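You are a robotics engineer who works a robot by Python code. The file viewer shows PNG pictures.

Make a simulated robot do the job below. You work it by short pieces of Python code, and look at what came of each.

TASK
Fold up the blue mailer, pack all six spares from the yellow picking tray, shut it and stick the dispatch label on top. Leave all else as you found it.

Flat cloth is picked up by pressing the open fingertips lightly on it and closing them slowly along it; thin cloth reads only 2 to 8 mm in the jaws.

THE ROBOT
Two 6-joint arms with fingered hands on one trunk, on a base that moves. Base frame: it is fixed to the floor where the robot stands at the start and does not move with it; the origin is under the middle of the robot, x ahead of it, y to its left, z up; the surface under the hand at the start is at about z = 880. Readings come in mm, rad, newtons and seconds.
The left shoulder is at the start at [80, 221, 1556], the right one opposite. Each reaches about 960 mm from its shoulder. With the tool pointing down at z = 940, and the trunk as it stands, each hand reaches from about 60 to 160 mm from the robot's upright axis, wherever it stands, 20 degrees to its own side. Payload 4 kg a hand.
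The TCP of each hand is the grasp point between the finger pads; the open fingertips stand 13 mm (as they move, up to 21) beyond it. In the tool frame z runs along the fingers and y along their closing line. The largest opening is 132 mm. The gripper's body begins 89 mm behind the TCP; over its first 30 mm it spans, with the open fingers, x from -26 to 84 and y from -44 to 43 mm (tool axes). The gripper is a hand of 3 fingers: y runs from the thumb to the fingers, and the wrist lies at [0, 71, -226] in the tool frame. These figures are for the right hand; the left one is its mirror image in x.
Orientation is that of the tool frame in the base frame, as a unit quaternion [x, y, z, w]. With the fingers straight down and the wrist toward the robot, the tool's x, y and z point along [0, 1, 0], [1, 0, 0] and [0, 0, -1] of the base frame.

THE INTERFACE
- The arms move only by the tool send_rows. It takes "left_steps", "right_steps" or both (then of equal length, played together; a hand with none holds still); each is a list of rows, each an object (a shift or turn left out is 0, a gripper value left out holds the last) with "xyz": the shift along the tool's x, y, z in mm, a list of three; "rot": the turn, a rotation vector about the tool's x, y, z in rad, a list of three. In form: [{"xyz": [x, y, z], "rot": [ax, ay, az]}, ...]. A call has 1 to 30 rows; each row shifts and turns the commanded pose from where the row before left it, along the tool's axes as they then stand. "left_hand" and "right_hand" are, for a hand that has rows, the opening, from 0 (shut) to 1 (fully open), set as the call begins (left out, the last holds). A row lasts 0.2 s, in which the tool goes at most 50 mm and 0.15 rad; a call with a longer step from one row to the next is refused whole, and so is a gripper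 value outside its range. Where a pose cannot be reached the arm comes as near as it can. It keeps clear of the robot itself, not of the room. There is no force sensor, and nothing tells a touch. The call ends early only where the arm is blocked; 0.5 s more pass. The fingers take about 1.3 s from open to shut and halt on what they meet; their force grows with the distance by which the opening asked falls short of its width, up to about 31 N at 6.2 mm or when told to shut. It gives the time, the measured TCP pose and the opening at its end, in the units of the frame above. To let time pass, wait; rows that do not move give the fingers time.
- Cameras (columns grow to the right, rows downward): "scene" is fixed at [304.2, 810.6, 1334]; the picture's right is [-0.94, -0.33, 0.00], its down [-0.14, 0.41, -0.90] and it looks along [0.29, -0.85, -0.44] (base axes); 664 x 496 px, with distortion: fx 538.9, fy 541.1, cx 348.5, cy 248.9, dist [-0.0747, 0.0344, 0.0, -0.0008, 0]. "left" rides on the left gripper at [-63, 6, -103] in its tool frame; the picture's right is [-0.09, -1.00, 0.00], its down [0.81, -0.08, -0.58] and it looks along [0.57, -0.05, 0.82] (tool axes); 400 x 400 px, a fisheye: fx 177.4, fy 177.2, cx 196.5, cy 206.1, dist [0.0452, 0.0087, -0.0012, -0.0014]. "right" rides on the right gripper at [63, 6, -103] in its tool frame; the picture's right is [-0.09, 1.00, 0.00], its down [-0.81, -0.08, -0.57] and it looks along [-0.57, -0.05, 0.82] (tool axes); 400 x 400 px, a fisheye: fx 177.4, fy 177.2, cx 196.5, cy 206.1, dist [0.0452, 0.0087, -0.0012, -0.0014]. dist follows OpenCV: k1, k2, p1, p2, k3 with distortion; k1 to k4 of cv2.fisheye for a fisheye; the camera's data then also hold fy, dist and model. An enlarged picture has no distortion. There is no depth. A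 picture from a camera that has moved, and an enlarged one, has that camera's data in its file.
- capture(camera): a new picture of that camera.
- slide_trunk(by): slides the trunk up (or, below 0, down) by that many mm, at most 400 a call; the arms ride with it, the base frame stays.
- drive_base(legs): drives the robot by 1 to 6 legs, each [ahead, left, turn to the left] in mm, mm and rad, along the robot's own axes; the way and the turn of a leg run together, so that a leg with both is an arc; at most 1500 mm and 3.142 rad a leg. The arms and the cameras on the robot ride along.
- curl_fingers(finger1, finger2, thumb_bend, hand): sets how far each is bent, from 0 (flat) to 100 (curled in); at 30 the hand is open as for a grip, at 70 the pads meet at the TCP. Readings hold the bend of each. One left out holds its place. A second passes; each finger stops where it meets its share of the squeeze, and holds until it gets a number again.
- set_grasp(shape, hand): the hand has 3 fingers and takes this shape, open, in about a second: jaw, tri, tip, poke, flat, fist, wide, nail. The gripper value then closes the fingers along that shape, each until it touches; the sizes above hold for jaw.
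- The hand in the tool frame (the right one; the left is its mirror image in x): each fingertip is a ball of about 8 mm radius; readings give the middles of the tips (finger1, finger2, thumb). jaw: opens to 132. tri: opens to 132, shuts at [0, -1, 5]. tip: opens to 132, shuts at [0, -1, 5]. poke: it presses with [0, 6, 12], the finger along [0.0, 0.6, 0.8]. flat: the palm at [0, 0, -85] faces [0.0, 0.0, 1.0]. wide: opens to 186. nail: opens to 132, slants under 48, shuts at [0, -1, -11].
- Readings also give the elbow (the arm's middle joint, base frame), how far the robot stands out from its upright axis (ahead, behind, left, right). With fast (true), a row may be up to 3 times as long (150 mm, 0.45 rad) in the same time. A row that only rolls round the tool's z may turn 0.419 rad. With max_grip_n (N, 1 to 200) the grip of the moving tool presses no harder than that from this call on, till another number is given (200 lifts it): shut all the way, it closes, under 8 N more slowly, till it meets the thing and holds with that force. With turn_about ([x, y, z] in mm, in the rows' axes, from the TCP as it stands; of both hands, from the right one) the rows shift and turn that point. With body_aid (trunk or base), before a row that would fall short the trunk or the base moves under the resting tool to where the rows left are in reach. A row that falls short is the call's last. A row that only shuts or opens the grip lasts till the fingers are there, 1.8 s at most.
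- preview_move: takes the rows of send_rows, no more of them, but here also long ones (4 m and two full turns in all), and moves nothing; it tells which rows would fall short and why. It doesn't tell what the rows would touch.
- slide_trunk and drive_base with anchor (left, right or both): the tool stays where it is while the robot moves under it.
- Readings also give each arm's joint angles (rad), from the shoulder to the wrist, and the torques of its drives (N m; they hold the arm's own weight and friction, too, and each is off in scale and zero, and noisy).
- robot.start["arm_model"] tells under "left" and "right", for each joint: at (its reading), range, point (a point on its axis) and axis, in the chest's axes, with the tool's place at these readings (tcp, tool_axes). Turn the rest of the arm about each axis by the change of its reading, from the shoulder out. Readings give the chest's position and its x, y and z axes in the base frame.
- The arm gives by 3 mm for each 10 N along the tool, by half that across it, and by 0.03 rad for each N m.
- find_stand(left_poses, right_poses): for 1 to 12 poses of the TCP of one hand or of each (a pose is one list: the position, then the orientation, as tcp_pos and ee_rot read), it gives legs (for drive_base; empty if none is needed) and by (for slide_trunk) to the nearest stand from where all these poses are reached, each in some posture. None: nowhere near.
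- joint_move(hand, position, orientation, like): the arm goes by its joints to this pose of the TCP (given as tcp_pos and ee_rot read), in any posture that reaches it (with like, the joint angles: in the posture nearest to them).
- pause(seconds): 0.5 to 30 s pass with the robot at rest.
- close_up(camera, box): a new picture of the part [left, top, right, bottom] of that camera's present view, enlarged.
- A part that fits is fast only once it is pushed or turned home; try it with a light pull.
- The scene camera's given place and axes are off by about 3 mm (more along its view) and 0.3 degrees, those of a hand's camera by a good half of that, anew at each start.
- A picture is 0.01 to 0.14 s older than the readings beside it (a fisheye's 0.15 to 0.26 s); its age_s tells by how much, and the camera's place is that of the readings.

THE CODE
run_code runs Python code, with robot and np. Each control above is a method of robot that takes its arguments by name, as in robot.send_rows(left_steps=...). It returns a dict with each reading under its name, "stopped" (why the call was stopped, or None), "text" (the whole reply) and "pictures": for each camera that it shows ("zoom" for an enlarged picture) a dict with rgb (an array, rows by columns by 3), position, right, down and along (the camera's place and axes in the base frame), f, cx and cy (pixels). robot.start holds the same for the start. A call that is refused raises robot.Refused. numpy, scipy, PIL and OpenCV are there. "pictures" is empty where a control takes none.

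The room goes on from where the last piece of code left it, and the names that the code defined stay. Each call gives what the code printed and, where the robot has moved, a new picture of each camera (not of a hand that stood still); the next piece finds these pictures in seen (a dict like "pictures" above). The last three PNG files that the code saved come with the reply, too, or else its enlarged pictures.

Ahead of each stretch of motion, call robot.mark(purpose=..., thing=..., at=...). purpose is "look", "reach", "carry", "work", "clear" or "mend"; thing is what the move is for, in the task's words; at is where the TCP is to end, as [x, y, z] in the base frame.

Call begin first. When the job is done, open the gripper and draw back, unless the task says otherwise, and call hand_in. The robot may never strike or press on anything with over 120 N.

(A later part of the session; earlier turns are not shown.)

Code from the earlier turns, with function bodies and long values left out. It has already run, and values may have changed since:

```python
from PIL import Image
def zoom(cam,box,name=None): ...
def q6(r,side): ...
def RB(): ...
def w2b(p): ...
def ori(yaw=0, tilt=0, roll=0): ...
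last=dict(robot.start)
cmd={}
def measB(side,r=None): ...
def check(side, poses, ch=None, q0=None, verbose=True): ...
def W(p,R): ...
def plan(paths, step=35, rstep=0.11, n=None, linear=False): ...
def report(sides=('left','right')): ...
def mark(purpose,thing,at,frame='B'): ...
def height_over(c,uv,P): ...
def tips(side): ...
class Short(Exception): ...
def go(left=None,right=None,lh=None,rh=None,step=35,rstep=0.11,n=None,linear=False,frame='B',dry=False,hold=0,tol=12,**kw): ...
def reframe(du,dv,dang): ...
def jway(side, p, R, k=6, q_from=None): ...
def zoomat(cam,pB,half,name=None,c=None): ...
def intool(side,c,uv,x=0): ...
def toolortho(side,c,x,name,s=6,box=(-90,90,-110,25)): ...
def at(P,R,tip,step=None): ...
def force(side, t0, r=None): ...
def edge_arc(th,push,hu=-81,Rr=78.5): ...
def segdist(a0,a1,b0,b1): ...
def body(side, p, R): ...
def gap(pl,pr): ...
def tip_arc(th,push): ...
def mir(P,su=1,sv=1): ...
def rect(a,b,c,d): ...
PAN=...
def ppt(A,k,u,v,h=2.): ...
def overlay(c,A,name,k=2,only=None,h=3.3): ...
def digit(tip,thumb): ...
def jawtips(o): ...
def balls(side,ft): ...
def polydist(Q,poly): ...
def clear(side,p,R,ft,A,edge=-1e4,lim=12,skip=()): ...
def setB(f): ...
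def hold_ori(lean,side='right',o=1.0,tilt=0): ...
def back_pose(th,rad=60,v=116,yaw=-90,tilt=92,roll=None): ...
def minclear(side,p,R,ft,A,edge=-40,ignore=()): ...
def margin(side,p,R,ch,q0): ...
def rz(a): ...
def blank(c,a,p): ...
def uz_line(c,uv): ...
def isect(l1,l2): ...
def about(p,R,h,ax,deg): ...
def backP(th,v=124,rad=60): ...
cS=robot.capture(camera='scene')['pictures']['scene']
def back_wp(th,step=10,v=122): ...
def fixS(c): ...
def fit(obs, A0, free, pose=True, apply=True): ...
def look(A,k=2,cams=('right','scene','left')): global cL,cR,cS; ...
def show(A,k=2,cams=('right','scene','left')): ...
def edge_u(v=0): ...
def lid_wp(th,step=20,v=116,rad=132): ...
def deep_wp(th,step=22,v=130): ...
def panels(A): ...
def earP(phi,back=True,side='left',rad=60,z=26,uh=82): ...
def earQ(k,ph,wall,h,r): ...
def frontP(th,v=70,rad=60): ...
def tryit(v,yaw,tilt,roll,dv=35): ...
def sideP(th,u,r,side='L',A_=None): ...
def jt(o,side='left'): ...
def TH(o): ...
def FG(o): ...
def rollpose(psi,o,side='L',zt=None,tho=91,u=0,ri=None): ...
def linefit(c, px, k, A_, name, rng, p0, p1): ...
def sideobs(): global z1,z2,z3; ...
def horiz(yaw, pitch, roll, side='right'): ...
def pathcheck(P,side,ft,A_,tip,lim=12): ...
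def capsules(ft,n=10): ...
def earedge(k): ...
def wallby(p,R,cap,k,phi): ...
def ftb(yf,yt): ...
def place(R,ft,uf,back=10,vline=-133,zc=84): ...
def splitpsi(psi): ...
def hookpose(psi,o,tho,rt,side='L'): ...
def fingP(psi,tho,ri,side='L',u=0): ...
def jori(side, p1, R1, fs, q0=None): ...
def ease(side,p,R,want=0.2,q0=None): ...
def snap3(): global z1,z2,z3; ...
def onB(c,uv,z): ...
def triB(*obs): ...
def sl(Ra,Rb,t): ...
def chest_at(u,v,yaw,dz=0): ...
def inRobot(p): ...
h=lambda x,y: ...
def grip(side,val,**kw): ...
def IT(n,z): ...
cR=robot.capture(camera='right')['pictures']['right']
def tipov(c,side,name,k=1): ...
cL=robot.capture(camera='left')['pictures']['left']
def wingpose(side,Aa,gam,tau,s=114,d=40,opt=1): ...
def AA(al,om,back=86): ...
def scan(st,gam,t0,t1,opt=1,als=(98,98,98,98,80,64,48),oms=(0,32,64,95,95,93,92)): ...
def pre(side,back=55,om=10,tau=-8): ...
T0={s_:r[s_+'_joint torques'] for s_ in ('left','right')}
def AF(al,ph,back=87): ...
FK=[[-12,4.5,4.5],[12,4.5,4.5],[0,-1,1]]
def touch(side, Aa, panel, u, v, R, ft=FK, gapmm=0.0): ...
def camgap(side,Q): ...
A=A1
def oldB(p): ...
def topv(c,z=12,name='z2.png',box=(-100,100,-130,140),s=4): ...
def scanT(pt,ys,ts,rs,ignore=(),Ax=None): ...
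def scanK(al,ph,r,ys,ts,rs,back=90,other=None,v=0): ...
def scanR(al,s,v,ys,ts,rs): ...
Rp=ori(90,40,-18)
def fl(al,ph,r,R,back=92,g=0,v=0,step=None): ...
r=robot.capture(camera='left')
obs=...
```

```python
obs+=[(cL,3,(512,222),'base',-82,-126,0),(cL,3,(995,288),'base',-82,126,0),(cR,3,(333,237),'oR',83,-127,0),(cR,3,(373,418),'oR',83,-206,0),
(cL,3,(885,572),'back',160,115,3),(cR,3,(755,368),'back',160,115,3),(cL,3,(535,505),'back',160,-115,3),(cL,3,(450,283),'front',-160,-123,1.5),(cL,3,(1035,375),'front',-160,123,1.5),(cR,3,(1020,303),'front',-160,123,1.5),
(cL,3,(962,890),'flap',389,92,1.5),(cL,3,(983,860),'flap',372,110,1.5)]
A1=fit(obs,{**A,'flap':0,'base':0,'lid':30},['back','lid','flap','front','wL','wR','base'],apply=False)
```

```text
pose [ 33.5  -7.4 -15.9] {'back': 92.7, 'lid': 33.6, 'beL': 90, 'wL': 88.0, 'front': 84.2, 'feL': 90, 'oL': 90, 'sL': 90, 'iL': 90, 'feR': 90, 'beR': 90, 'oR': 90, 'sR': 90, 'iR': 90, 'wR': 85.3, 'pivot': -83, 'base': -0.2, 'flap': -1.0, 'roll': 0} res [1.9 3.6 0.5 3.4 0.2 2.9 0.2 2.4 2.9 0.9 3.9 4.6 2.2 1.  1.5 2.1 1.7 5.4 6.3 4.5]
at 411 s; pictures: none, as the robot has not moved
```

```python
A=fit(obs,{**A,'flap':0,'base':0,'lid':30},['back','lid','flap','front','wL','wR'],apply=True)
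A['base']=0
report()
pR,RR=measB('right');ftR=np.array(last['right_fingertips'])
al0=180-A['back']-A['lid'];print(al0)
for ph in (50,55,60,65,70,75,80,90,100):
    print(ph,clear('right',pR,RR,ftR,AF(al0,ph,A['back']),lim=25,skip=[k for k in PAN if k!='flap']))
qK=q6(last,'left')
for st in [(al0,0,60),(al0,30,60),(al0,60,60)]:
    scanK(*st,(-135,-120,-105,-90),(0,15,30,45),(15,30,45),back=A['back'])
for st in [(42,85,58),(36,102,56),(25,104,50),(19,100,42)]:
    pr=touch('right',AF(st[0],90,90),'lid',160+85,-70,Rp)
    scanK(*st,(-120,-105,-90,-75),(0,15,30,45),(15,30,45),other=W(pr,Rp))
qR=q6(last,'right')
for st in [(45,85,-70),(25,85,-70),(0,120,-50)]:
    scanR(*st,(70,90,110,130),(15,30,45,60),(-45,-30,-15,0,15,30))
show(A)
```

```text
pose [ 33.5  -7.5 -15.9] {'back': 92.6, 'lid': 33.8, 'beL': 90, 'wL': 88.0, 'front': 84.4, 'feL': 90, 'oL': 90, 'sL': 90, 'iL': 90, 'feR': 90, 'beR': 90, 'oR': 90, 'sR': 90, 'iR': 90, 'wR': 85.4, 'pivot': -83, 'base': 0, 'flap': -1.1, 'roll': 0} res [1.9 3.5 0.6 3.5 0.3 3.  0.4 2.  2.8 1.  4.1 4.9 2.5 1.2 1.3 2.  1.7 5.4 6.1 4.4]
  left B [-97.6 -18.3 219.4] err [-0.4 -1.   0.9] rot [ 0.1 -0.4  0.1] grip 26.5 bend [56.0, 60.0, 66.0] t 410.2
  right B [ -25.7 -130.   144.4] err [ 0.1 -2.4  1.4] rot [ 0.5 -0.1 -0.8] grip 0.2 bend [63.0, 64.0, 83.0] t 410.2
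53.60000000000001
50 
55 f20-flap:24 f21-flap:24
60 f20-flap:20 f21-flap:21
65 f20-flap:17 f21-flap:17
70 f20-flap:13 f21-flap:13 f22-flap:23
75 f21-flap:10 f20-flap:11 f22-flap:19
80 f21-flap:7 f20-flap:10 f22-flap:15 f11-flap:24 f10-flap:25
90 f21-flap:1 f22-flap:7 f20-flap:11 f11-flap:16 f12-flap:21 f10-flap:22
100 f21-flap:-3 f22-flap:-2 f11-flap:10 f12-flap:11 f20-flap:16 f10-flap:23
(53.60000000000001, 0, 60) [(5.9, -90, 45, 30, 0.4, 274, 139), (5.9, -105, 45, 30, 0.37, 287, 140), (8.0, -105, 30, 15, 0.16, 299, 133), (7.6, -120, 30, 15, 0.19, 304, 133), (9.8, -90, 45, 15, 0.15, 294, 140), (7.4, -135, 30, 15, 0.2, 308, 133), (9.7, -120, 45, 15, 0.14, 310, 139), (9.7, -105, 45, 15, 0.14, 303, 139)]
(53.60000000000001, 30, 60) [(9.9, -135, 15, 30, 0.54, 270, 115), (12.3, -135, 30, 30, 0.4, 287, 122), (8.9, -135, 30, 45, 0.49, 272, 125), (9.8, -135, 45, 45, 0.4, 291, 120), (9.8, -120, 15, 30, 0.49, 262, 112), (12.3, -120, 30, 30, 0.43, 277, 120), (9.0, -120, 30, 45, 0.58, 255, 122), (9.7, -120, 45, 45, 0.55, 274, 128)]
(53.60000000000001, 60, 60) [(15.0, -135, 0, 15, 0.55, 262, 84), (14.1, -135, 0, 30, 0.47, 237, 89), (12.6, -135, 0, 45, 0.46, 212, 93), (15.6, -135, 15, 15, 0.42, 280, 91), (17.1, -135, 15, 30, 0.58, 260, 97), (14.9, -135, 15, 45, 0.57, 240, 101), (10.3, -135, 30, 30, 0.47, 280, 103), (11.6, -135, 30, 45, 0.44, 265, 108)]
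(42, 85, 58) [(16.2, -120, 0, 15, 0.61, 242, 65), (15.0, -120, 0, 30, 0.55, 209, 105), (14.6, -120, 0, 45, 0.55, 191, 91), (9.1, -120, 15, 15, 0.53, 256, 83), (15.1, -105, 0, 15, 0.43, 248, 46), (16.4, -105, 0, 30, 0.57, 214, 99), (16.7, -105, 0, 45, 0.57, 194, 84), (14.5, -105, 15, 15, 0.45, 253, 72)]
(36, 102, 56) [(11.1, -120, 0, 15, 0.68, 243, 56), (12.4, -120, 0, 30, 0.65, 212, 97), (12.2, -120, 0, 45, 0.67, 187, 101), (12.4, -105, 0, 15, 0.5, 249, 37), (14.9, -105, 0, 30, 0.66, 217, 90), (16.7, -105, 0, 45, 0.67, 187, 95), (12.2, -105, 15, 15, 0.52, 254, 64), (12.9, -105, 15, 30, 0.66, 222, 93)]
(25, 104, 50) [(10.0, -120, 0, 30, 0.71, 210, 94), (11.2, -120, 0, 45, 0.74, 187, 99), (9.8, -105, 0, 15, 0.55, 247, 35), (13.0, -105, 0, 30, 0.73, 215, 88), (15.4, -105, 0, 45, 0.75, 187, 93), (9.9, -105, 15, 15, 0.59, 251, 61), (11.8, -105, 15, 30, 0.73, 219, 90), (12.3, -105, 15, 45, 0.74, 192, 96)]
(19, 100, 42) [(9.5, -120, 0, 30, 0.73, 208, 93), (10.6, -120, 0, 45, 0.76, 185, 98), (9.4, -105, 0, 15, 0.57, 245, 34), (12.6, -105, 0, 30, 0.75, 213, 87), (13.5, -105, 0, 45, 0.77, 186, 92), (9.0, -105, 15, 15, 0.61, 249, 60), (11.4, -105, 15, 30, 0.74, 217, 89), (8.3, -90, 0, 30, 0.58, 225, 69)]
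(45, 85, -70) [(4.6, 90, 30, -30, 0.42, 41), (4.9, 90, 45, -30, 0.58, 41), (4.9, 90, 60, -30, 0.65, 45), (5.0, 110, 45, -30, 0.64, 45), (6.3, 110, 60, -30, 0.77, 54), (8.2, 110, 30, -15, 0.32, 55), (10.1, 90, 45, -15, 0.44, 56), (6.0, 130, 45, -30, 0.69, 56), (4.5, 90, 60, -15, 0.64, 59), (10.2, 110, 45, -15, 0.44, 59)]
(25, 85, -70) [(6.8, 90, 45, -45, 0.62, 26), (5.7, 110, 30, -45, 0.6, 26), (6.4, 90, 30, -45, 0.63, 28), (6.7, 90, 60, -45, 0.68, 32), (7.0, 110, 45, -45, 0.65, 33), (5.5, 90, 15, -45, 0.29, 36), (5.8, 130, 30, -45, 0.63, 37), (7.9, 70, 30, -45, 0.29, 40), (8.2, 110, 15, -30, 0.44, 40), (10.6, 110, 30, -30, 0.61, 40)]
(0, 120, -50) [(8.5, 90, 45, -45, 0.7, 26), (12.4, 110, 15, -45, 0.58, 26), (14.2, 110, 30, -45, 0.68, 26), (14.2, 90, 30, -45, 0.58, 28), (12.4, 130, 15, -45, 0.67, 29), (8.5, 70, 45, -45, 0.59, 32), (8.5, 110, 45, -45, 0.71, 33), (14.2, 130, 30, -45, 0.68, 37), (15.4, 110, 15, -30, 0.43, 40), (13.2, 110, 30, -30, 0.66, 40)]
at 411 s; pictures: a1.png, a2.png, a3.png
```

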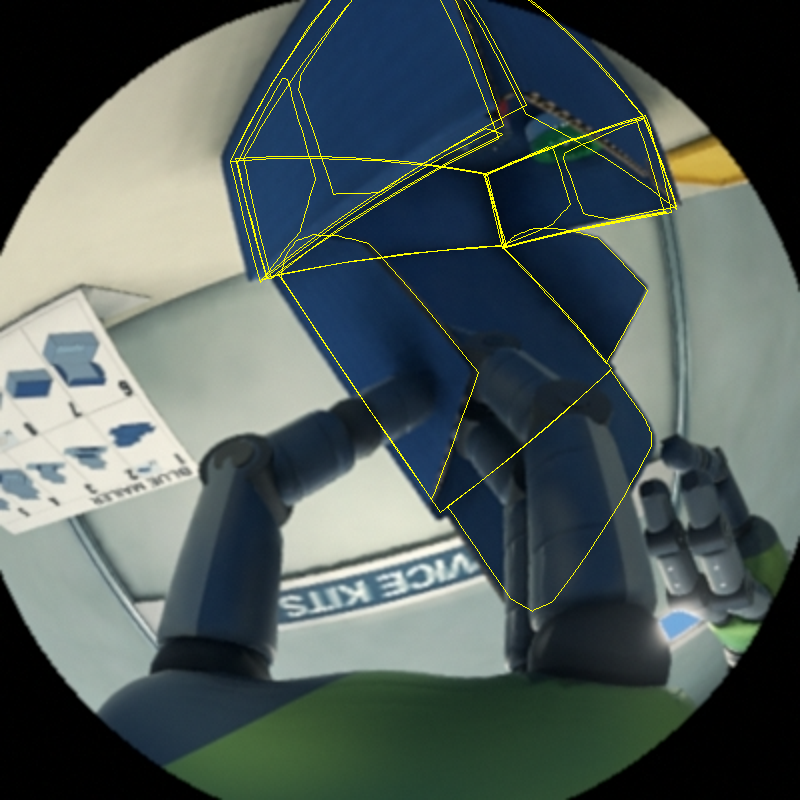

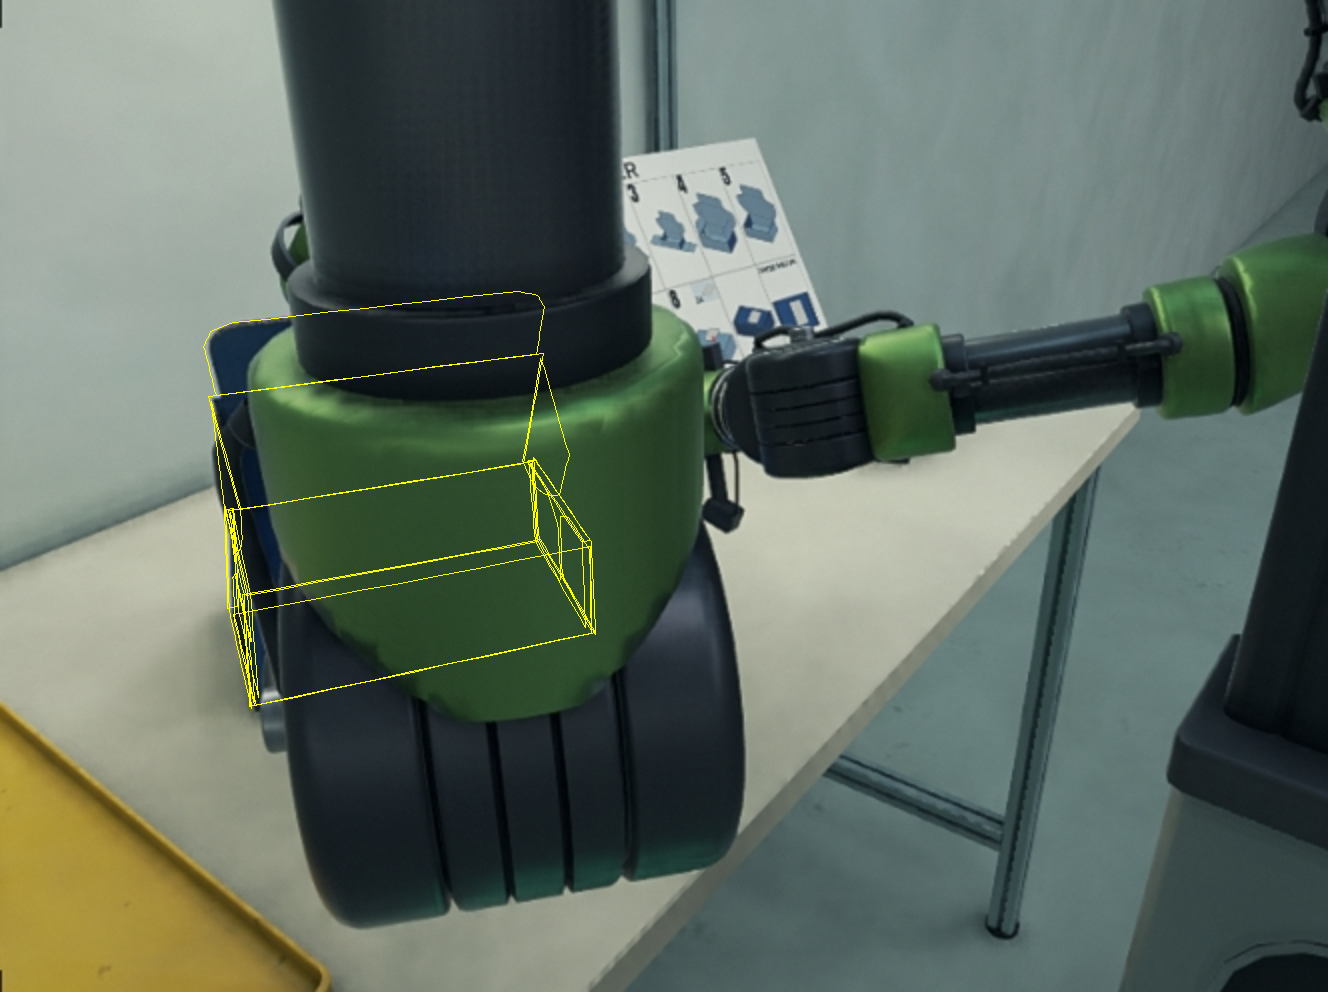

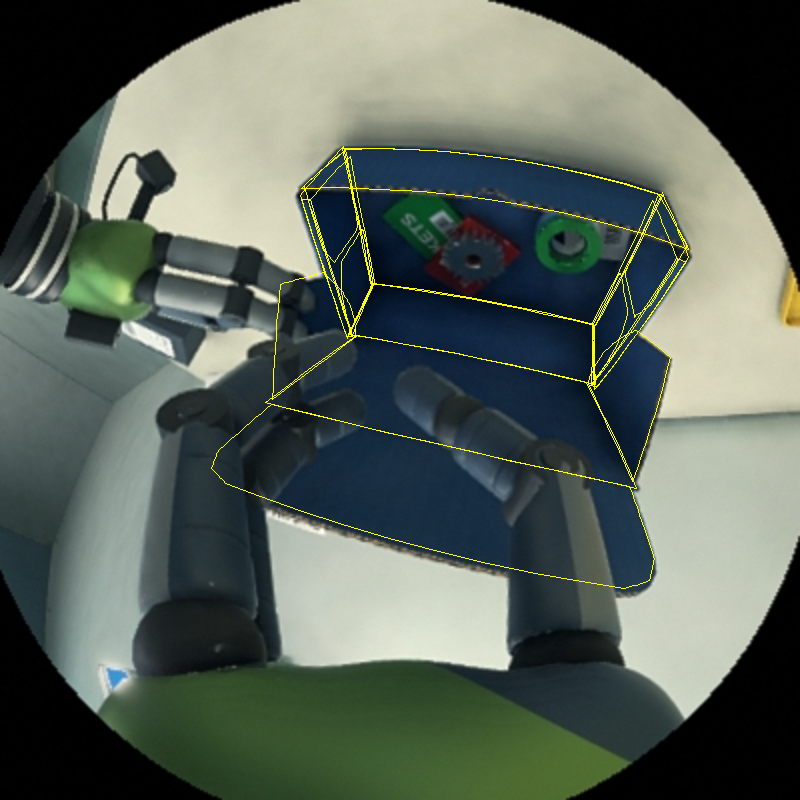

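```python
RS0=ori(-105,30,27);RS2=ori(-102,12,30);RS=ori(-102,8,32)
bk=A['back'];p0,R0_=measB('left')
wpA=[(np.array([-104,-9,268.]),sl(R0_,RS0,0.6)),(np.array([-68,0,296.]),RS0,25),fl(al0,0,60,RS0,bk,g=7,step=18)]
P=go(left=wpA,dry=True);pathcheck(P,'left',FK,A,np.zeros(3),lim=20)
assert min(minclear('left',w2b(p),RB().T@R,FK,A,edge=-1e4) for p,R in P['left'])>5
mark('mend','blue mailer: tuck flap',wpA[-1][0])
go(left=wpA,lh=0.0,max_grip_n=200)
assert last['left_grip_width']<3
T0['left']=last['left_joint torques']
wpB=[fl(al0,ph,60,sl(RS0,RS2,ph/70),bk,step=13) for ph in (0,14,28,42,56,70)]
mark('work','blue mailer: fold the tuck flap',wpB[-1][0])
go(left=wpB)
report(['right']);print(force('left',T0['left']).round(1))
A['flap']=70
look(A)
```

```text
left margin 0.24 (joint 4, row 3) err 0.000 maxstep 0.13 end [-0.38, 0.21, 1.95, 0.01, -1.67, -1.92]
rows 7 every row is in reach
left fingertips at the last pose, as now bent (base frame): [[720.0, 224.0, 1152.0], [734.0, 206.0, 1162.0], [747.0, 220.0, 1149.0]]
0 [-103.  -11.  242.]  103
1 [-104.   -9.  262.]  122
2 [-96.  -7. 281.]  139
3 [-73.  -1. 295.]  153
4 [-56.   2. 295.] f12-flap:16 th2-flap:19 154
5 [-40.   3. 289.] f12-flap:7 th2-flap:18 149
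6 [-26.   3. 273.] f12-flap:6 f11-flap:10 th2-flap:19 137
left margin 0.24 (joint 4, row 3) err 0.000 maxstep 0.13 end [-0.38, 0.21, 1.95, 0.01, -1.67, -1.92]
rows 7
  left B [-25.6   2.3 275.1] err [ 0.9 -1.1  2.5] rot [ 0.1 -0.2 -0.2] grip 0.0 bend [73.0, 74.0, 74.0] t 413.0
left margin 0.36 (joint 4, row 0) err 0.000 maxstep 0.07 end [-0.57, -0.05, 2.06, -0.41, -1.44, -1.66]
rows 7
  left B [-66.5   0.6 212.4] err [ 0.  -2.8  3.5] rot [ 0.1 -0.2  0.1] grip 0.0 bend [73.0, 74.0, 74.0] t 415.0
  right B [ -25.3 -130.5  142.3] err [ 0.5 -3.  -0.7] rot [ 0.3 -0.4 -0.5] grip 0.2 bend [63.0, 64.0, 82.0] t 415.0
[ 1.9 -2.1  5.2]
at 415 s; pictures: scene, left, a1.png, a2.png, a3.png
```

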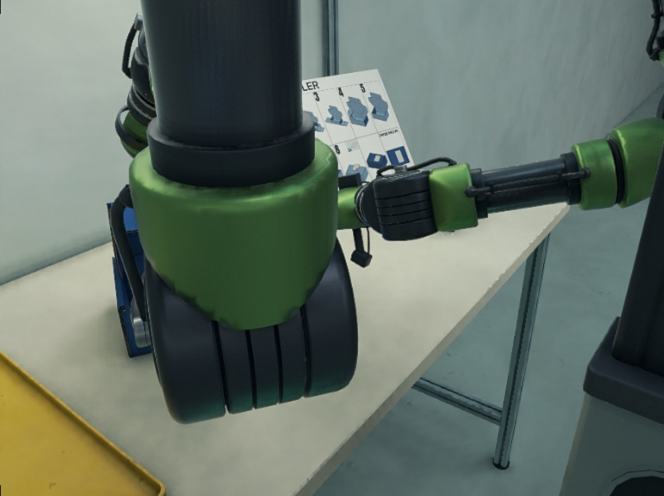

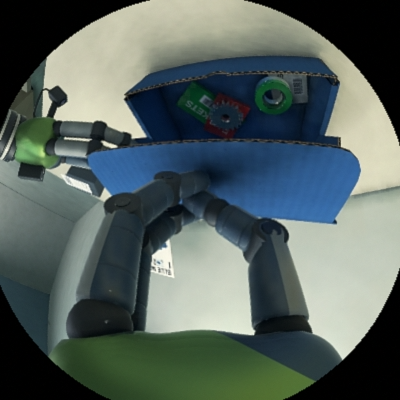

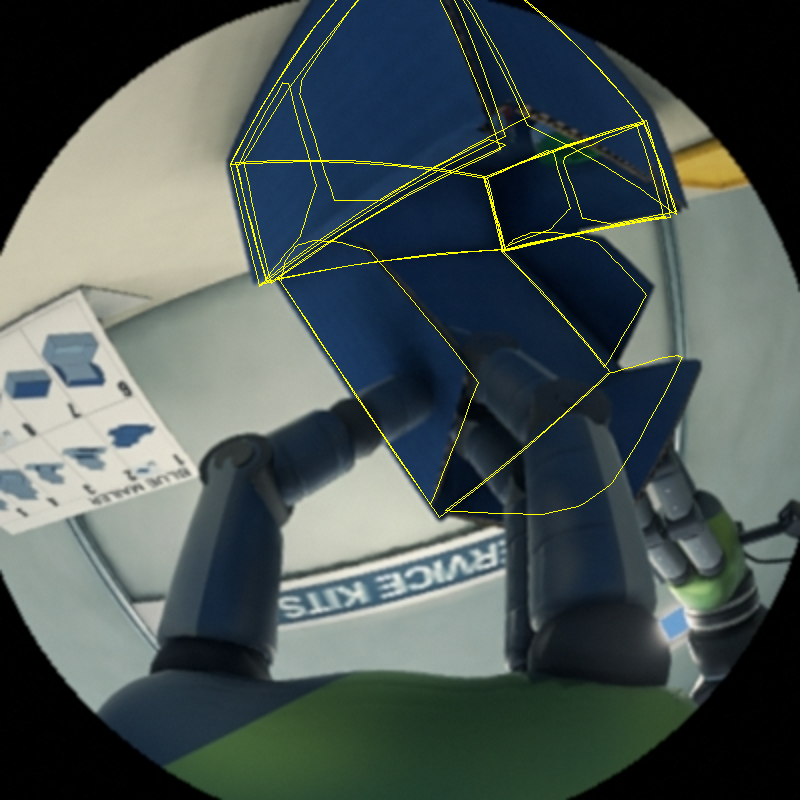

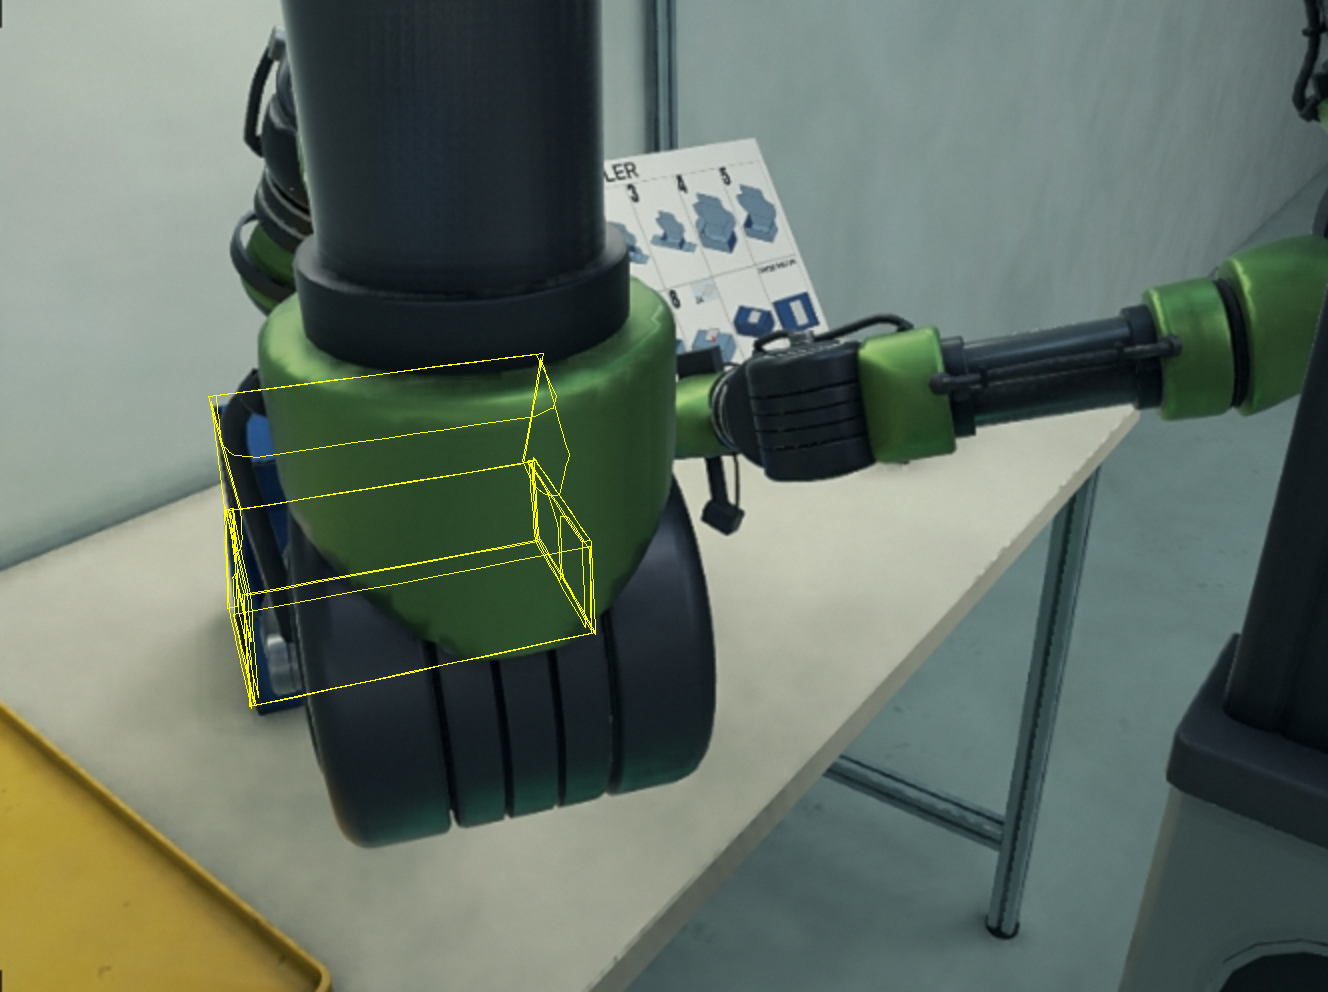

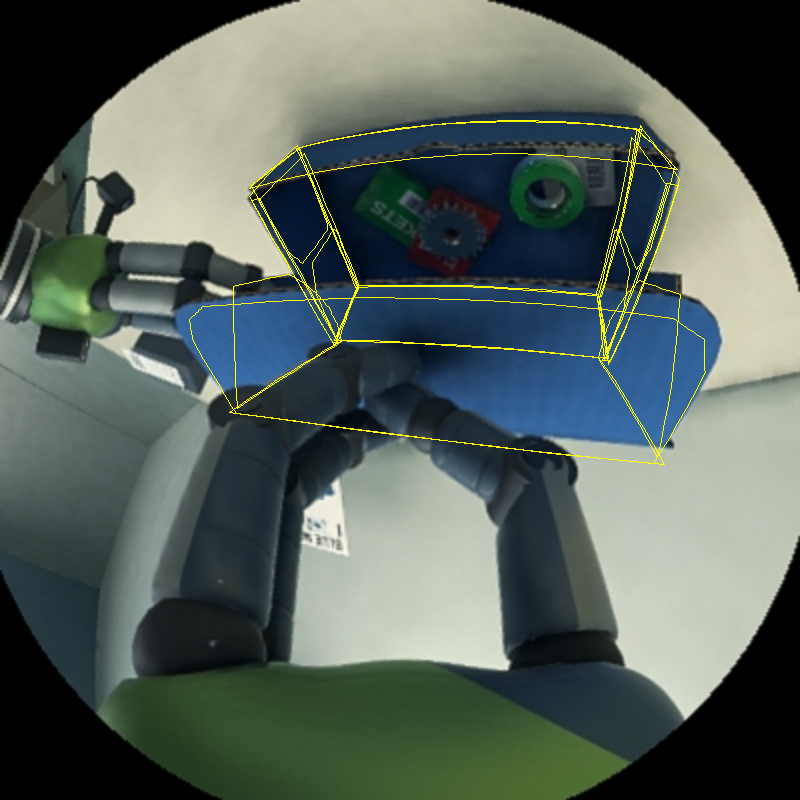

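```python
def big(cams=('right','left'),g=0.6):
    for n in cams:
        c={'right':cR,'left':cL,'scene':cS}[n]
        im=(np.clip((c['rgb']/255.)**g,0,1)*255).astype(np.uint8);k=2 if n=='scene' else 3
        Image.fromarray(im).resize((im.shape[1]*k,im.shape[0]*k),Image.BICUBIC).save('b_%s.png'%n)
big()
```

```text
at 415 s; pictures: b_right.png, b_left.png
```

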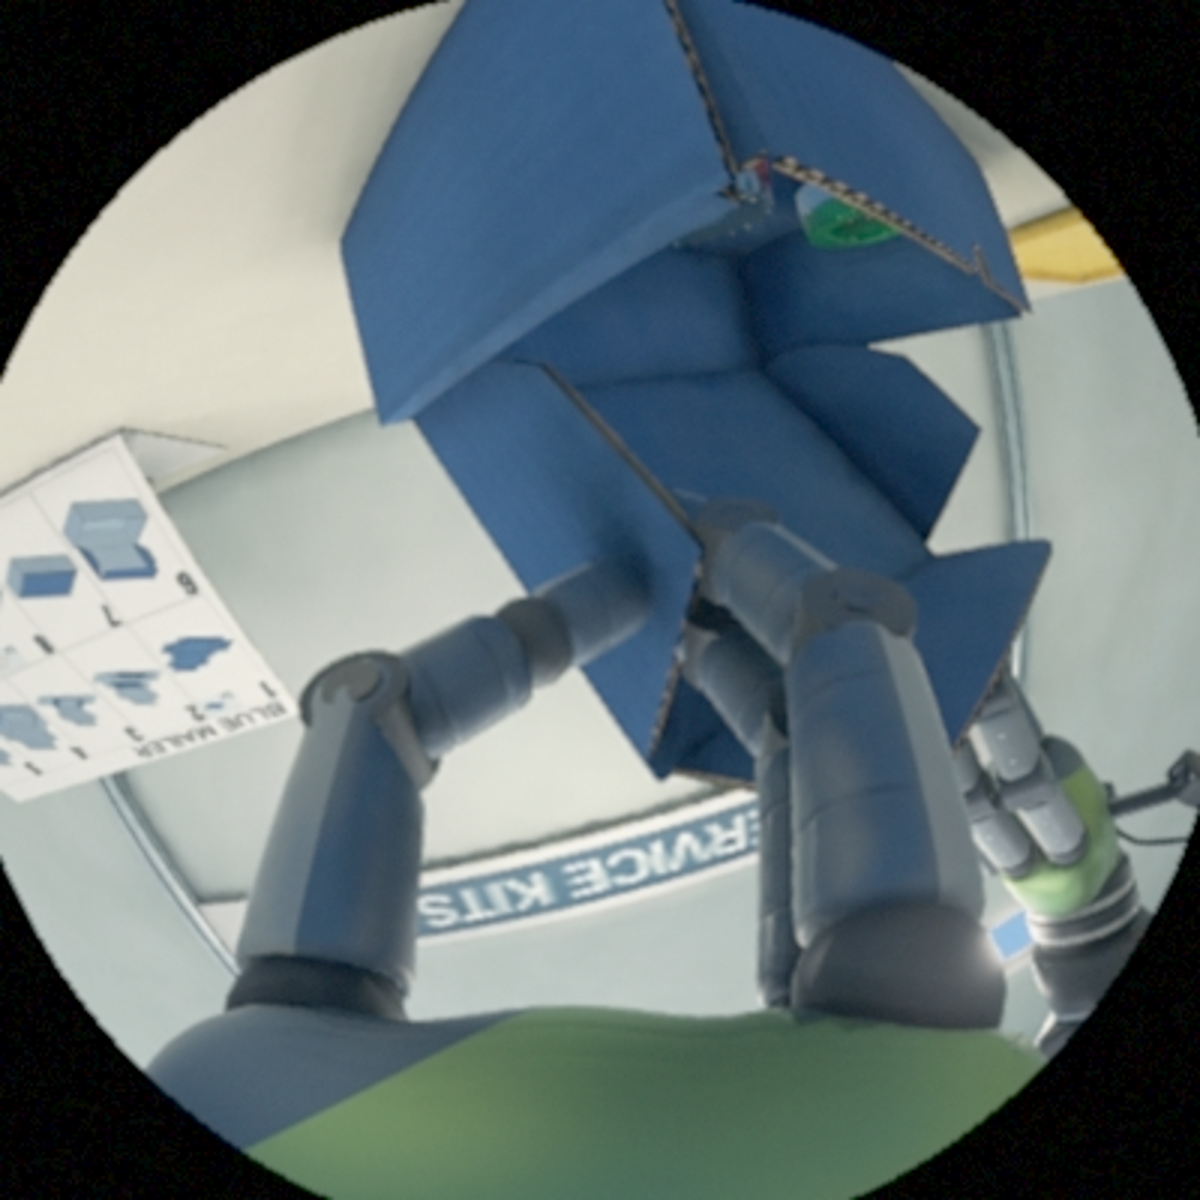

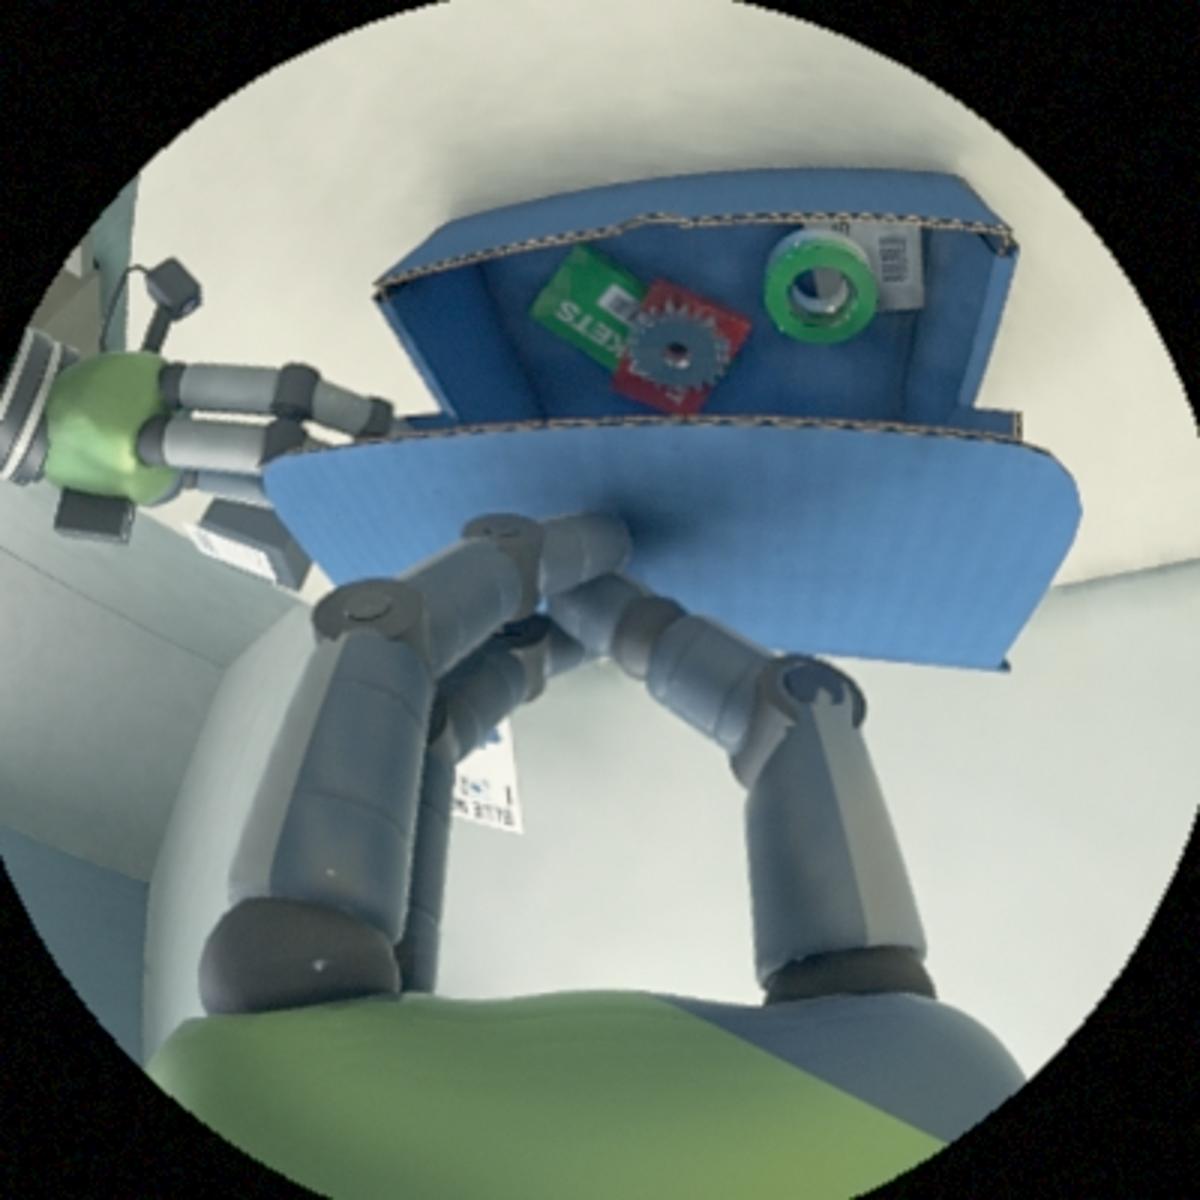

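```python
obs=[(cL,3,(1019,413),'wL',287,186,1.5),(cL,3,(1008,668),'lid',317,117,0),
(cR,3,(979,430),'wL',287,186,1.5),(cR,3,(906,356),'wL',227,186,1.5),(cR,3,(928,548),'lid',317,117,1.5),(cR,3,(542,366),'wR',227,-186,1.5),(cR,3,(660,779),'lid',317,-117,1.5),
(cL,3,(445,222),'base',-82,-126,0),(cL,3,(960,176),'base',-82,126,0),(cR,3,(342,245),'oR',83,-127,0),(cR,3,(381,424),'oR',83,-206,0),
(cR,3,(762,368),'back',160,115,3),(cL,3,(376,288),'front',-160,-123,1.5),(cL,3,(1016,240),'front',-160,123,1.5),(cR,3,(1030,310),'front',-160,123,1.5),
(cL,3,(1025,443),'flap',389,90,1.5),(cL,3,(1081,505),'flap',370,110,1.5),(cL,3,(264,480),'flap',372,-110,1.5),(cR,3,(1050,545),'flap',386,100,1.5)]
A=fit(obs,{**A,'flap':60},['back','lid','flap','front','wL','wR'],apply=True)
report()
print(tips('left').round(1))
Rf,tf=panels(A)['flap'];print(((tips('left')-tf)@Rf).round(1))
pR,RR=measB('right');ftR=np.array(last['right_fingertips'])
al0=180-A['back']-A['lid'];print(al0)
for ph in (60,65,70,75,80,90,100):
    print(ph,clear('right',pR,RR,ftR,AF(al0,ph,A['back']),lim=25,skip=[k for k in PAN if k!='flap']))
```

```text
pose [-2.5 -0.8  1.3] {'back': 93.4, 'lid': 35.7, 'beL': 90, 'wL': 88.9, 'front': 85.0, 'feL': 90, 'oL': 90, 'sL': 90, 'iL': 90, 'feR': 90, 'beR': 90, 'oR': 90, 'sR': 90, 'iR': 90, 'wR': 84.4, 'pivot': -83, 'base': 0, 'flap': 61.7, 'roll': 0} res [2.8 2.3 2.8 2.2 3.9 2.5 1.2 1.5 1.8 1.8 3.2 2.7 3.6 1.6 5.6 0.9 4.5 4.6 2.9]
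  left B [-64.    2.9 212.4] err [-0.  -2.8  3.5] rot [ 0.1 -0.2  0.1] grip 0.0 bend [73.0, 74.0, 74.0] t 415.0
  right B [ -25.7 -129.2  142.3] err [ 0.4 -3.  -0.7] rot [ 0.3 -0.4 -0.5] grip 0.2 bend [63.0, 64.0, 82.0] t 415.0
[[-74.4   3.2 204.1]
 [-52.4   0.6 215.7]
 [-64.7   0.9 212.9]]
[[367.5   3.2  -9.1]
 [343.8   0.6 -16.3]
 [356.3   0.9 -15.8]]
50.89999999999999
60 f20-flap:15 f21-flap:15
65 f20-flap:11 f21-flap:12 f22-flap:24
70 f20-flap:8 f21-flap:9 f22-flap:21
75 f20-flap:6 f21-flap:6 f22-flap:18 f10-flap:22 f11-flap:22
80 f21-flap:3 f20-flap:6 f22-flap:14 f10-flap:18 f11-flap:19
90 f21-flap:-1 f20-flap:7 f22-flap:7 f11-flap:12 f10-flap:15 f12-flap:19
100 f21-flap:-5 f22-flap:-1 f11-flap:6 f12-flap:9 f20-flap:13 f10-flap:17
at 415 s; pictures: none, as the robot has not moved
```

```python
print(RR.round(2).tolist());tR=tips('right');print(tR.round(1))
Rw,tw=panels(A)['wR'];print(((tR-tw)@Rw).round(1))
Ax={**A,'flap':68}
def jtR(o): y=8.3+66*o;return [[12,y,5],[-12,y,5],[0,-y-0.5,4]]
for o in (0.1,0.2,0.3):
  print('o',o)
  for d in [(0,0,0),(0,4,0),(-10,0,0),(-20,0,0),(-20,0,-10),(-30,0,-10),(-30,-5,-20),(-40,-10,-15),(-40,-25,-15),(-40,-45,-15)]:
    print('  ',d,clear('right',pR+d,RR,jtR(o),Ax,lim=10))
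qR=q6(last,'right')
for st in [(46,60,-20),(22,75,-20),(0,110,-20)]:
    scanR(*st,(90,110,130),(15,30,45,60),(-45,-30,-15,0,15))
```

```text
[[-0.33, -0.63, 0.7], [-0.09, 0.76, 0.64], [-0.94, 0.15, -0.3]]
[[ -34.3 -112.5  131.4]
 [ -24.8 -111.2  153.5]
 [ -33.2 -127.8  144.5]]
[[ 269.  -168.4    9.8]
 [ 280.2 -147.1    9. ]
 [ 278.5 -160.8   -6.3]]
o 0.1
   (0, 0, 0) f12-wR:-5 f22-wR:-5 f11-wR:-2 f21-wR:0 f20-flap:8 f21-flap:8
   (0, 4, 0) f12-wR:-1 f22-wR:-1 f11-wR:2 f21-wR:3 f20-flap:5 f21-flap:5
   (-10, 0, 0) f12-wR:-4 f22-wR:-4 f11-wR:3 f21-wR:7 f21-flap:9 f20-flap:10
   (-20, 0, 0) f12-wR:-3 f22-wR:-3 f21-flap:9 th2-wR:9
   (-20, 0, -10) f22-wR:-3 f12-wR:-1 th2-wR:8
   (-30, 0, -10) f22-wR:-1 f12-wR:6 th2-wR:8
   (-30, -5, -20) f22-wR:-6
   (-40, -10, -15) f22-wR:2
   (-40, -25, -15) 
   (-40, -45, -15) 
o 0.2
   (0, 0, 0) f12-wR:0 f22-wR:1 f11-wR:3 f20-flap:6 f21-flap:6 f21-wR:6
   (0, 4, 0) f20-flap:3 f21-flap:3 f12-wR:4 f22-wR:4 f11-wR:7 f21-wR:9
   (-10, 0, 0) f12-wR:1 f22-wR:1 f21-flap:6 f20-flap:8 f11-wR:9
   (-20, 0, 0) f12-wR:2 f22-wR:3 f21-flap:7
   (-20, 0, -10) f22-wR:3 f12-wR:5
   (-30, 0, -10) f22-wR:6
   (-30, -5, -20) f22-wR:0
   (-40, -10, -15) f22-wR:6
   (-40, -25, -15) f22-wR:10
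   (-40, -45, -15) 
o 0.3
   (0, 0, 0) f21-flap:4 f20-flap:5 f12-wR:6 f22-wR:6 f11-wR:8
   (0, 4, 0) f20-flap:1 f21-flap:2 f12-wR:10 f22-wR:10
   (-10, 0, 0) f21-flap:4 f12-wR:6 f22-wR:7 f20-flap:8
   (-20, 0, 0) f21-flap:5 f12-wR:8 f22-wR:10
   (-20, 0, -10) f22-wR:8
   (-30, 0, -10) 
   (-30, -5, -20) f22-wR:6
   (-40, -10, -15) 
   (-40, -25, -15) 
   (-40, -45, -15) 
(46, 60, -20) [(4.5, 110, 60, -30, 0.88, 54), (7.2, 110, 30, -15, 0.38, 55), (5.6, 130, 45, -30, 0.77, 57), (5.0, 110, 45, -15, 0.51, 59), (6.8, 130, 30, -15, 0.47, 61), (7.7, 110, 60, -15, 0.62, 66), (10.2, 130, 45, -15, 0.51, 68), (8.3, 130, 60, -30, 0.75, 68), (7.2, 90, 45, 0, 0.28, 71), (14.4, 110, 45, 0, 0.29, 73)]
(22, 75, -20) [(5.0, 110, 15, -45, 0.62, 26), (7.5, 90, 30, -45, 0.61, 27), (6.4, 90, 15, -45, 0.29, 35), (6.9, 130, 30, -45, 0.73, 37), (9.2, 110, 15, -30, 0.43, 40), (12.3, 90, 30, -30, 0.46, 41), (4.6, 90, 45, -30, 0.71, 41), (11.6, 110, 30, -30, 0.65, 41), (8.3, 130, 15, -30, 0.67, 43), (5.5, 110, 60, -45, 0.87, 45)]
(0, 110, -20) [(12.4, 110, 15, -45, 0.59, 26), (14.2, 110, 30, -45, 0.74, 26), (14.2, 90, 30, -45, 0.58, 27), (8.5, 90, 45, -45, 0.76, 27), (12.4, 130, 15, -45, 0.73, 30), (8.5, 110, 45, -45, 0.76, 34), (12.4, 90, 15, -45, 0.26, 35), (14.2, 130, 30, -45, 0.74, 37), (15.4, 110, 15, -30, 0.43, 40), (13.2, 90, 30, -30, 0.47, 41)]
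at 415 s; pictures: none, as the robot has not moved
```

```python
mark('clear','blue mailer: right wing',pR+[-45,-45,-10])
grip('right',0.0,max_grip_n=8)
grip('right',0.28)
report()
look(A,cams=('right','left'))
```

```text
right grip 0.2 [63.0, 64.0, 80.0] [[-34.4, -112.6, 131.7], [-24.9, -111.3, 153.8], [-31.7, -127.1, 144.3]] t 415.8
right grip 37.5 [59.0, 59.0, 59.0] [[-44.1, -106.0, 133.9], [-35.2, -103.3, 156.4], [-6.6, -146.3, 137.4]] t 418.3
  left B [-66.2   3.3 211.6] err [-2.2 -2.4  2.7] rot [-0.  -0.1  0.2] grip 0.0 bend [73.0, 74.0, 74.0] t 418.3
  right B [ -25.9 -128.5  142.6] err [ 0.2 -2.3 -0.4] rot [ 0.2 -0.1  0. ] grip 37.5 bend [59.0, 59.0, 59.0] t 418.3
at 418 s; pictures: scene, right, a1.png, a2.png
```

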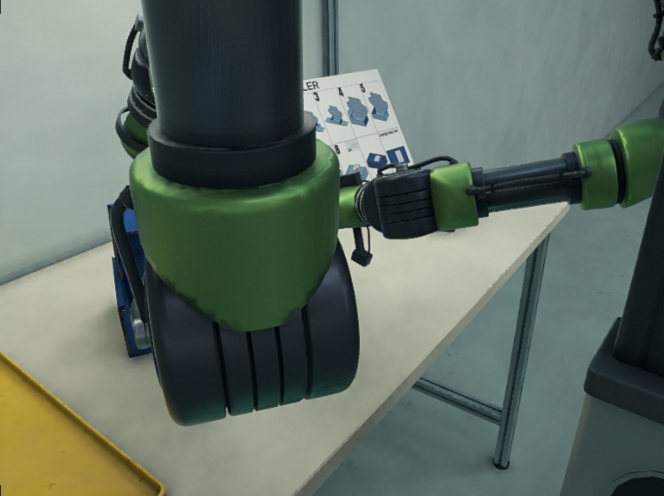

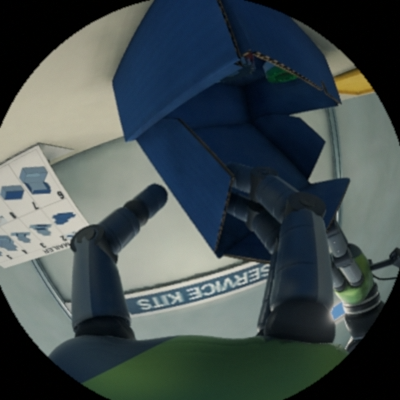

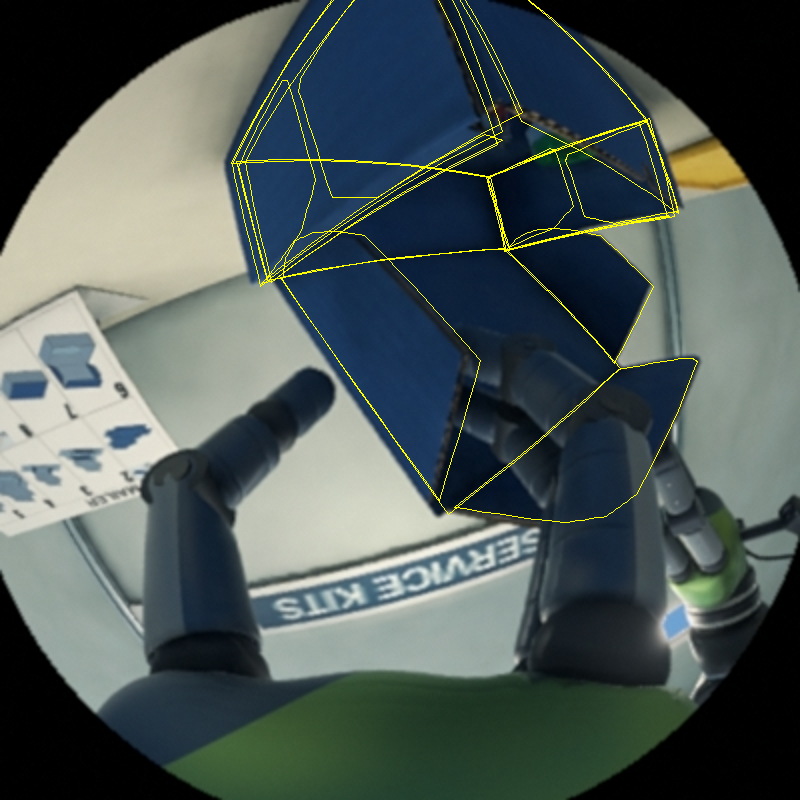

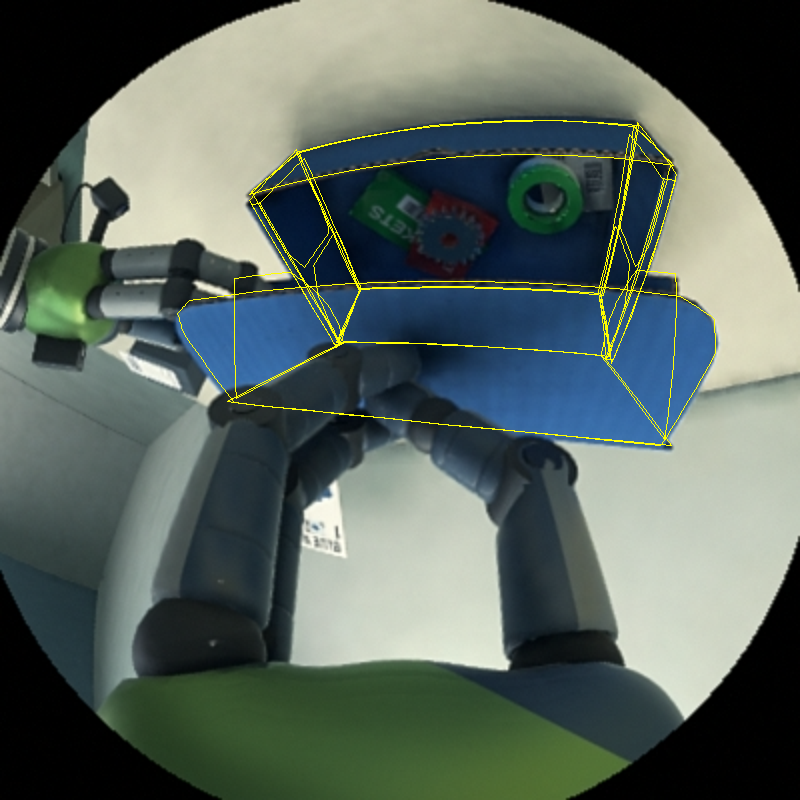

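```python
A['wR']=82
pR,RR=measB('right');pRc=w2b(cmd['right'][0])
Rp=ori(112,35,-13)
def pl(al,s,back=93.4,g=0,v=-20,R=None,step=None):
    R=Rp if R is None else R
    x=(touch('right',AF(al,90,back),'lid',160+s,v,R,gapmm=g),R)
    return x+((step,) if step else ())
wp1=[(pRc+[-20,0,-8],RR,15),(pRc+[-42,-10,-15],RR,20),(pRc+[-42,-48,-8],RR,25)]
P=go(right=wp1,dry=True);pathcheck(P,'right',jtR(0.28),A,np.zeros(3),lim=12)
sv=cmd['right'];cmd['right']=P['right'][-1]
wp2=[(np.array([-15,-185,160.]),sl(RR,Rp,0.45)),(np.array([45,-135,175.]),sl(RR,Rp,0.9)),pl(al0,68,g=18),pl(al0,68,g=2,step=12)]
P2=plan({'right':[W(x[0],x[1])+tuple(x[2:]) for x in wp2]})
pathcheck(P2,'right',jtR(0.1),A,np.zeros(3),lim=15);check('right',P2['right'],q0=check('right',P['right'])[-1])
cmd['right']=sv
```

```text
right margin 0.46 (joint 1, row 4) err 0.000 maxstep 0.13 end [-0.56, -0.69, 1.93, -1.38, -0.98, 0.09]
rows 5 every row is in reach
right fingertips at the last pose, as now bent (base frame): [[586.0, 160.0, 1006.0], [594.0, 156.0, 1029.0], [582.0, 105.0, 1010.0]]
0 [ -37. -125.  138.] f21-flap:12 82
1 [ -50. -127.  133.]  86
2 [ -66. -134.  128.]  96
3 [ -72. -149.  129.]  108
4 [ -68. -174.  135.]  125
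0 [ -56. -182.  141.]  126
1 [ -43. -186.  148.]  127
2 [ -31. -188.  153.]  127
3 [ -20. -187.  158.]  126
4 [ -10. -182.  162.]  123
5 [   2. -174.  167.]  118
6 [  16. -163.  171.]  114
7 [  30. -150.  174.]  111
8 [  45. -135.  175.] f12-lid:15 111
9 [  59. -106.  172.]  105
10 [ 68. -65. 166.]  97
11 [ 70. -30. 159.]  93
12 [ 65. -19. 152.] f12-lid:14 84
13 [ 56. -22. 145.] f12-lid:2 cam-lid:7 cam-flap:8 f11-lid:10 cam-wR:11 th2-lid:12 79
right margin 0.46 (joint 1, row 4) err 0.000 maxstep 0.13 end [-0.56, -0.69, 1.93, -1.38, -0.98, 0.09]
right margin 0.35 (joint 4, row 10) err 0.000 maxstep 0.41 end [-0.11, 0.15, 1.69, -0.13, -1.64, -1.36]
at 418 s; pictures: scene
```

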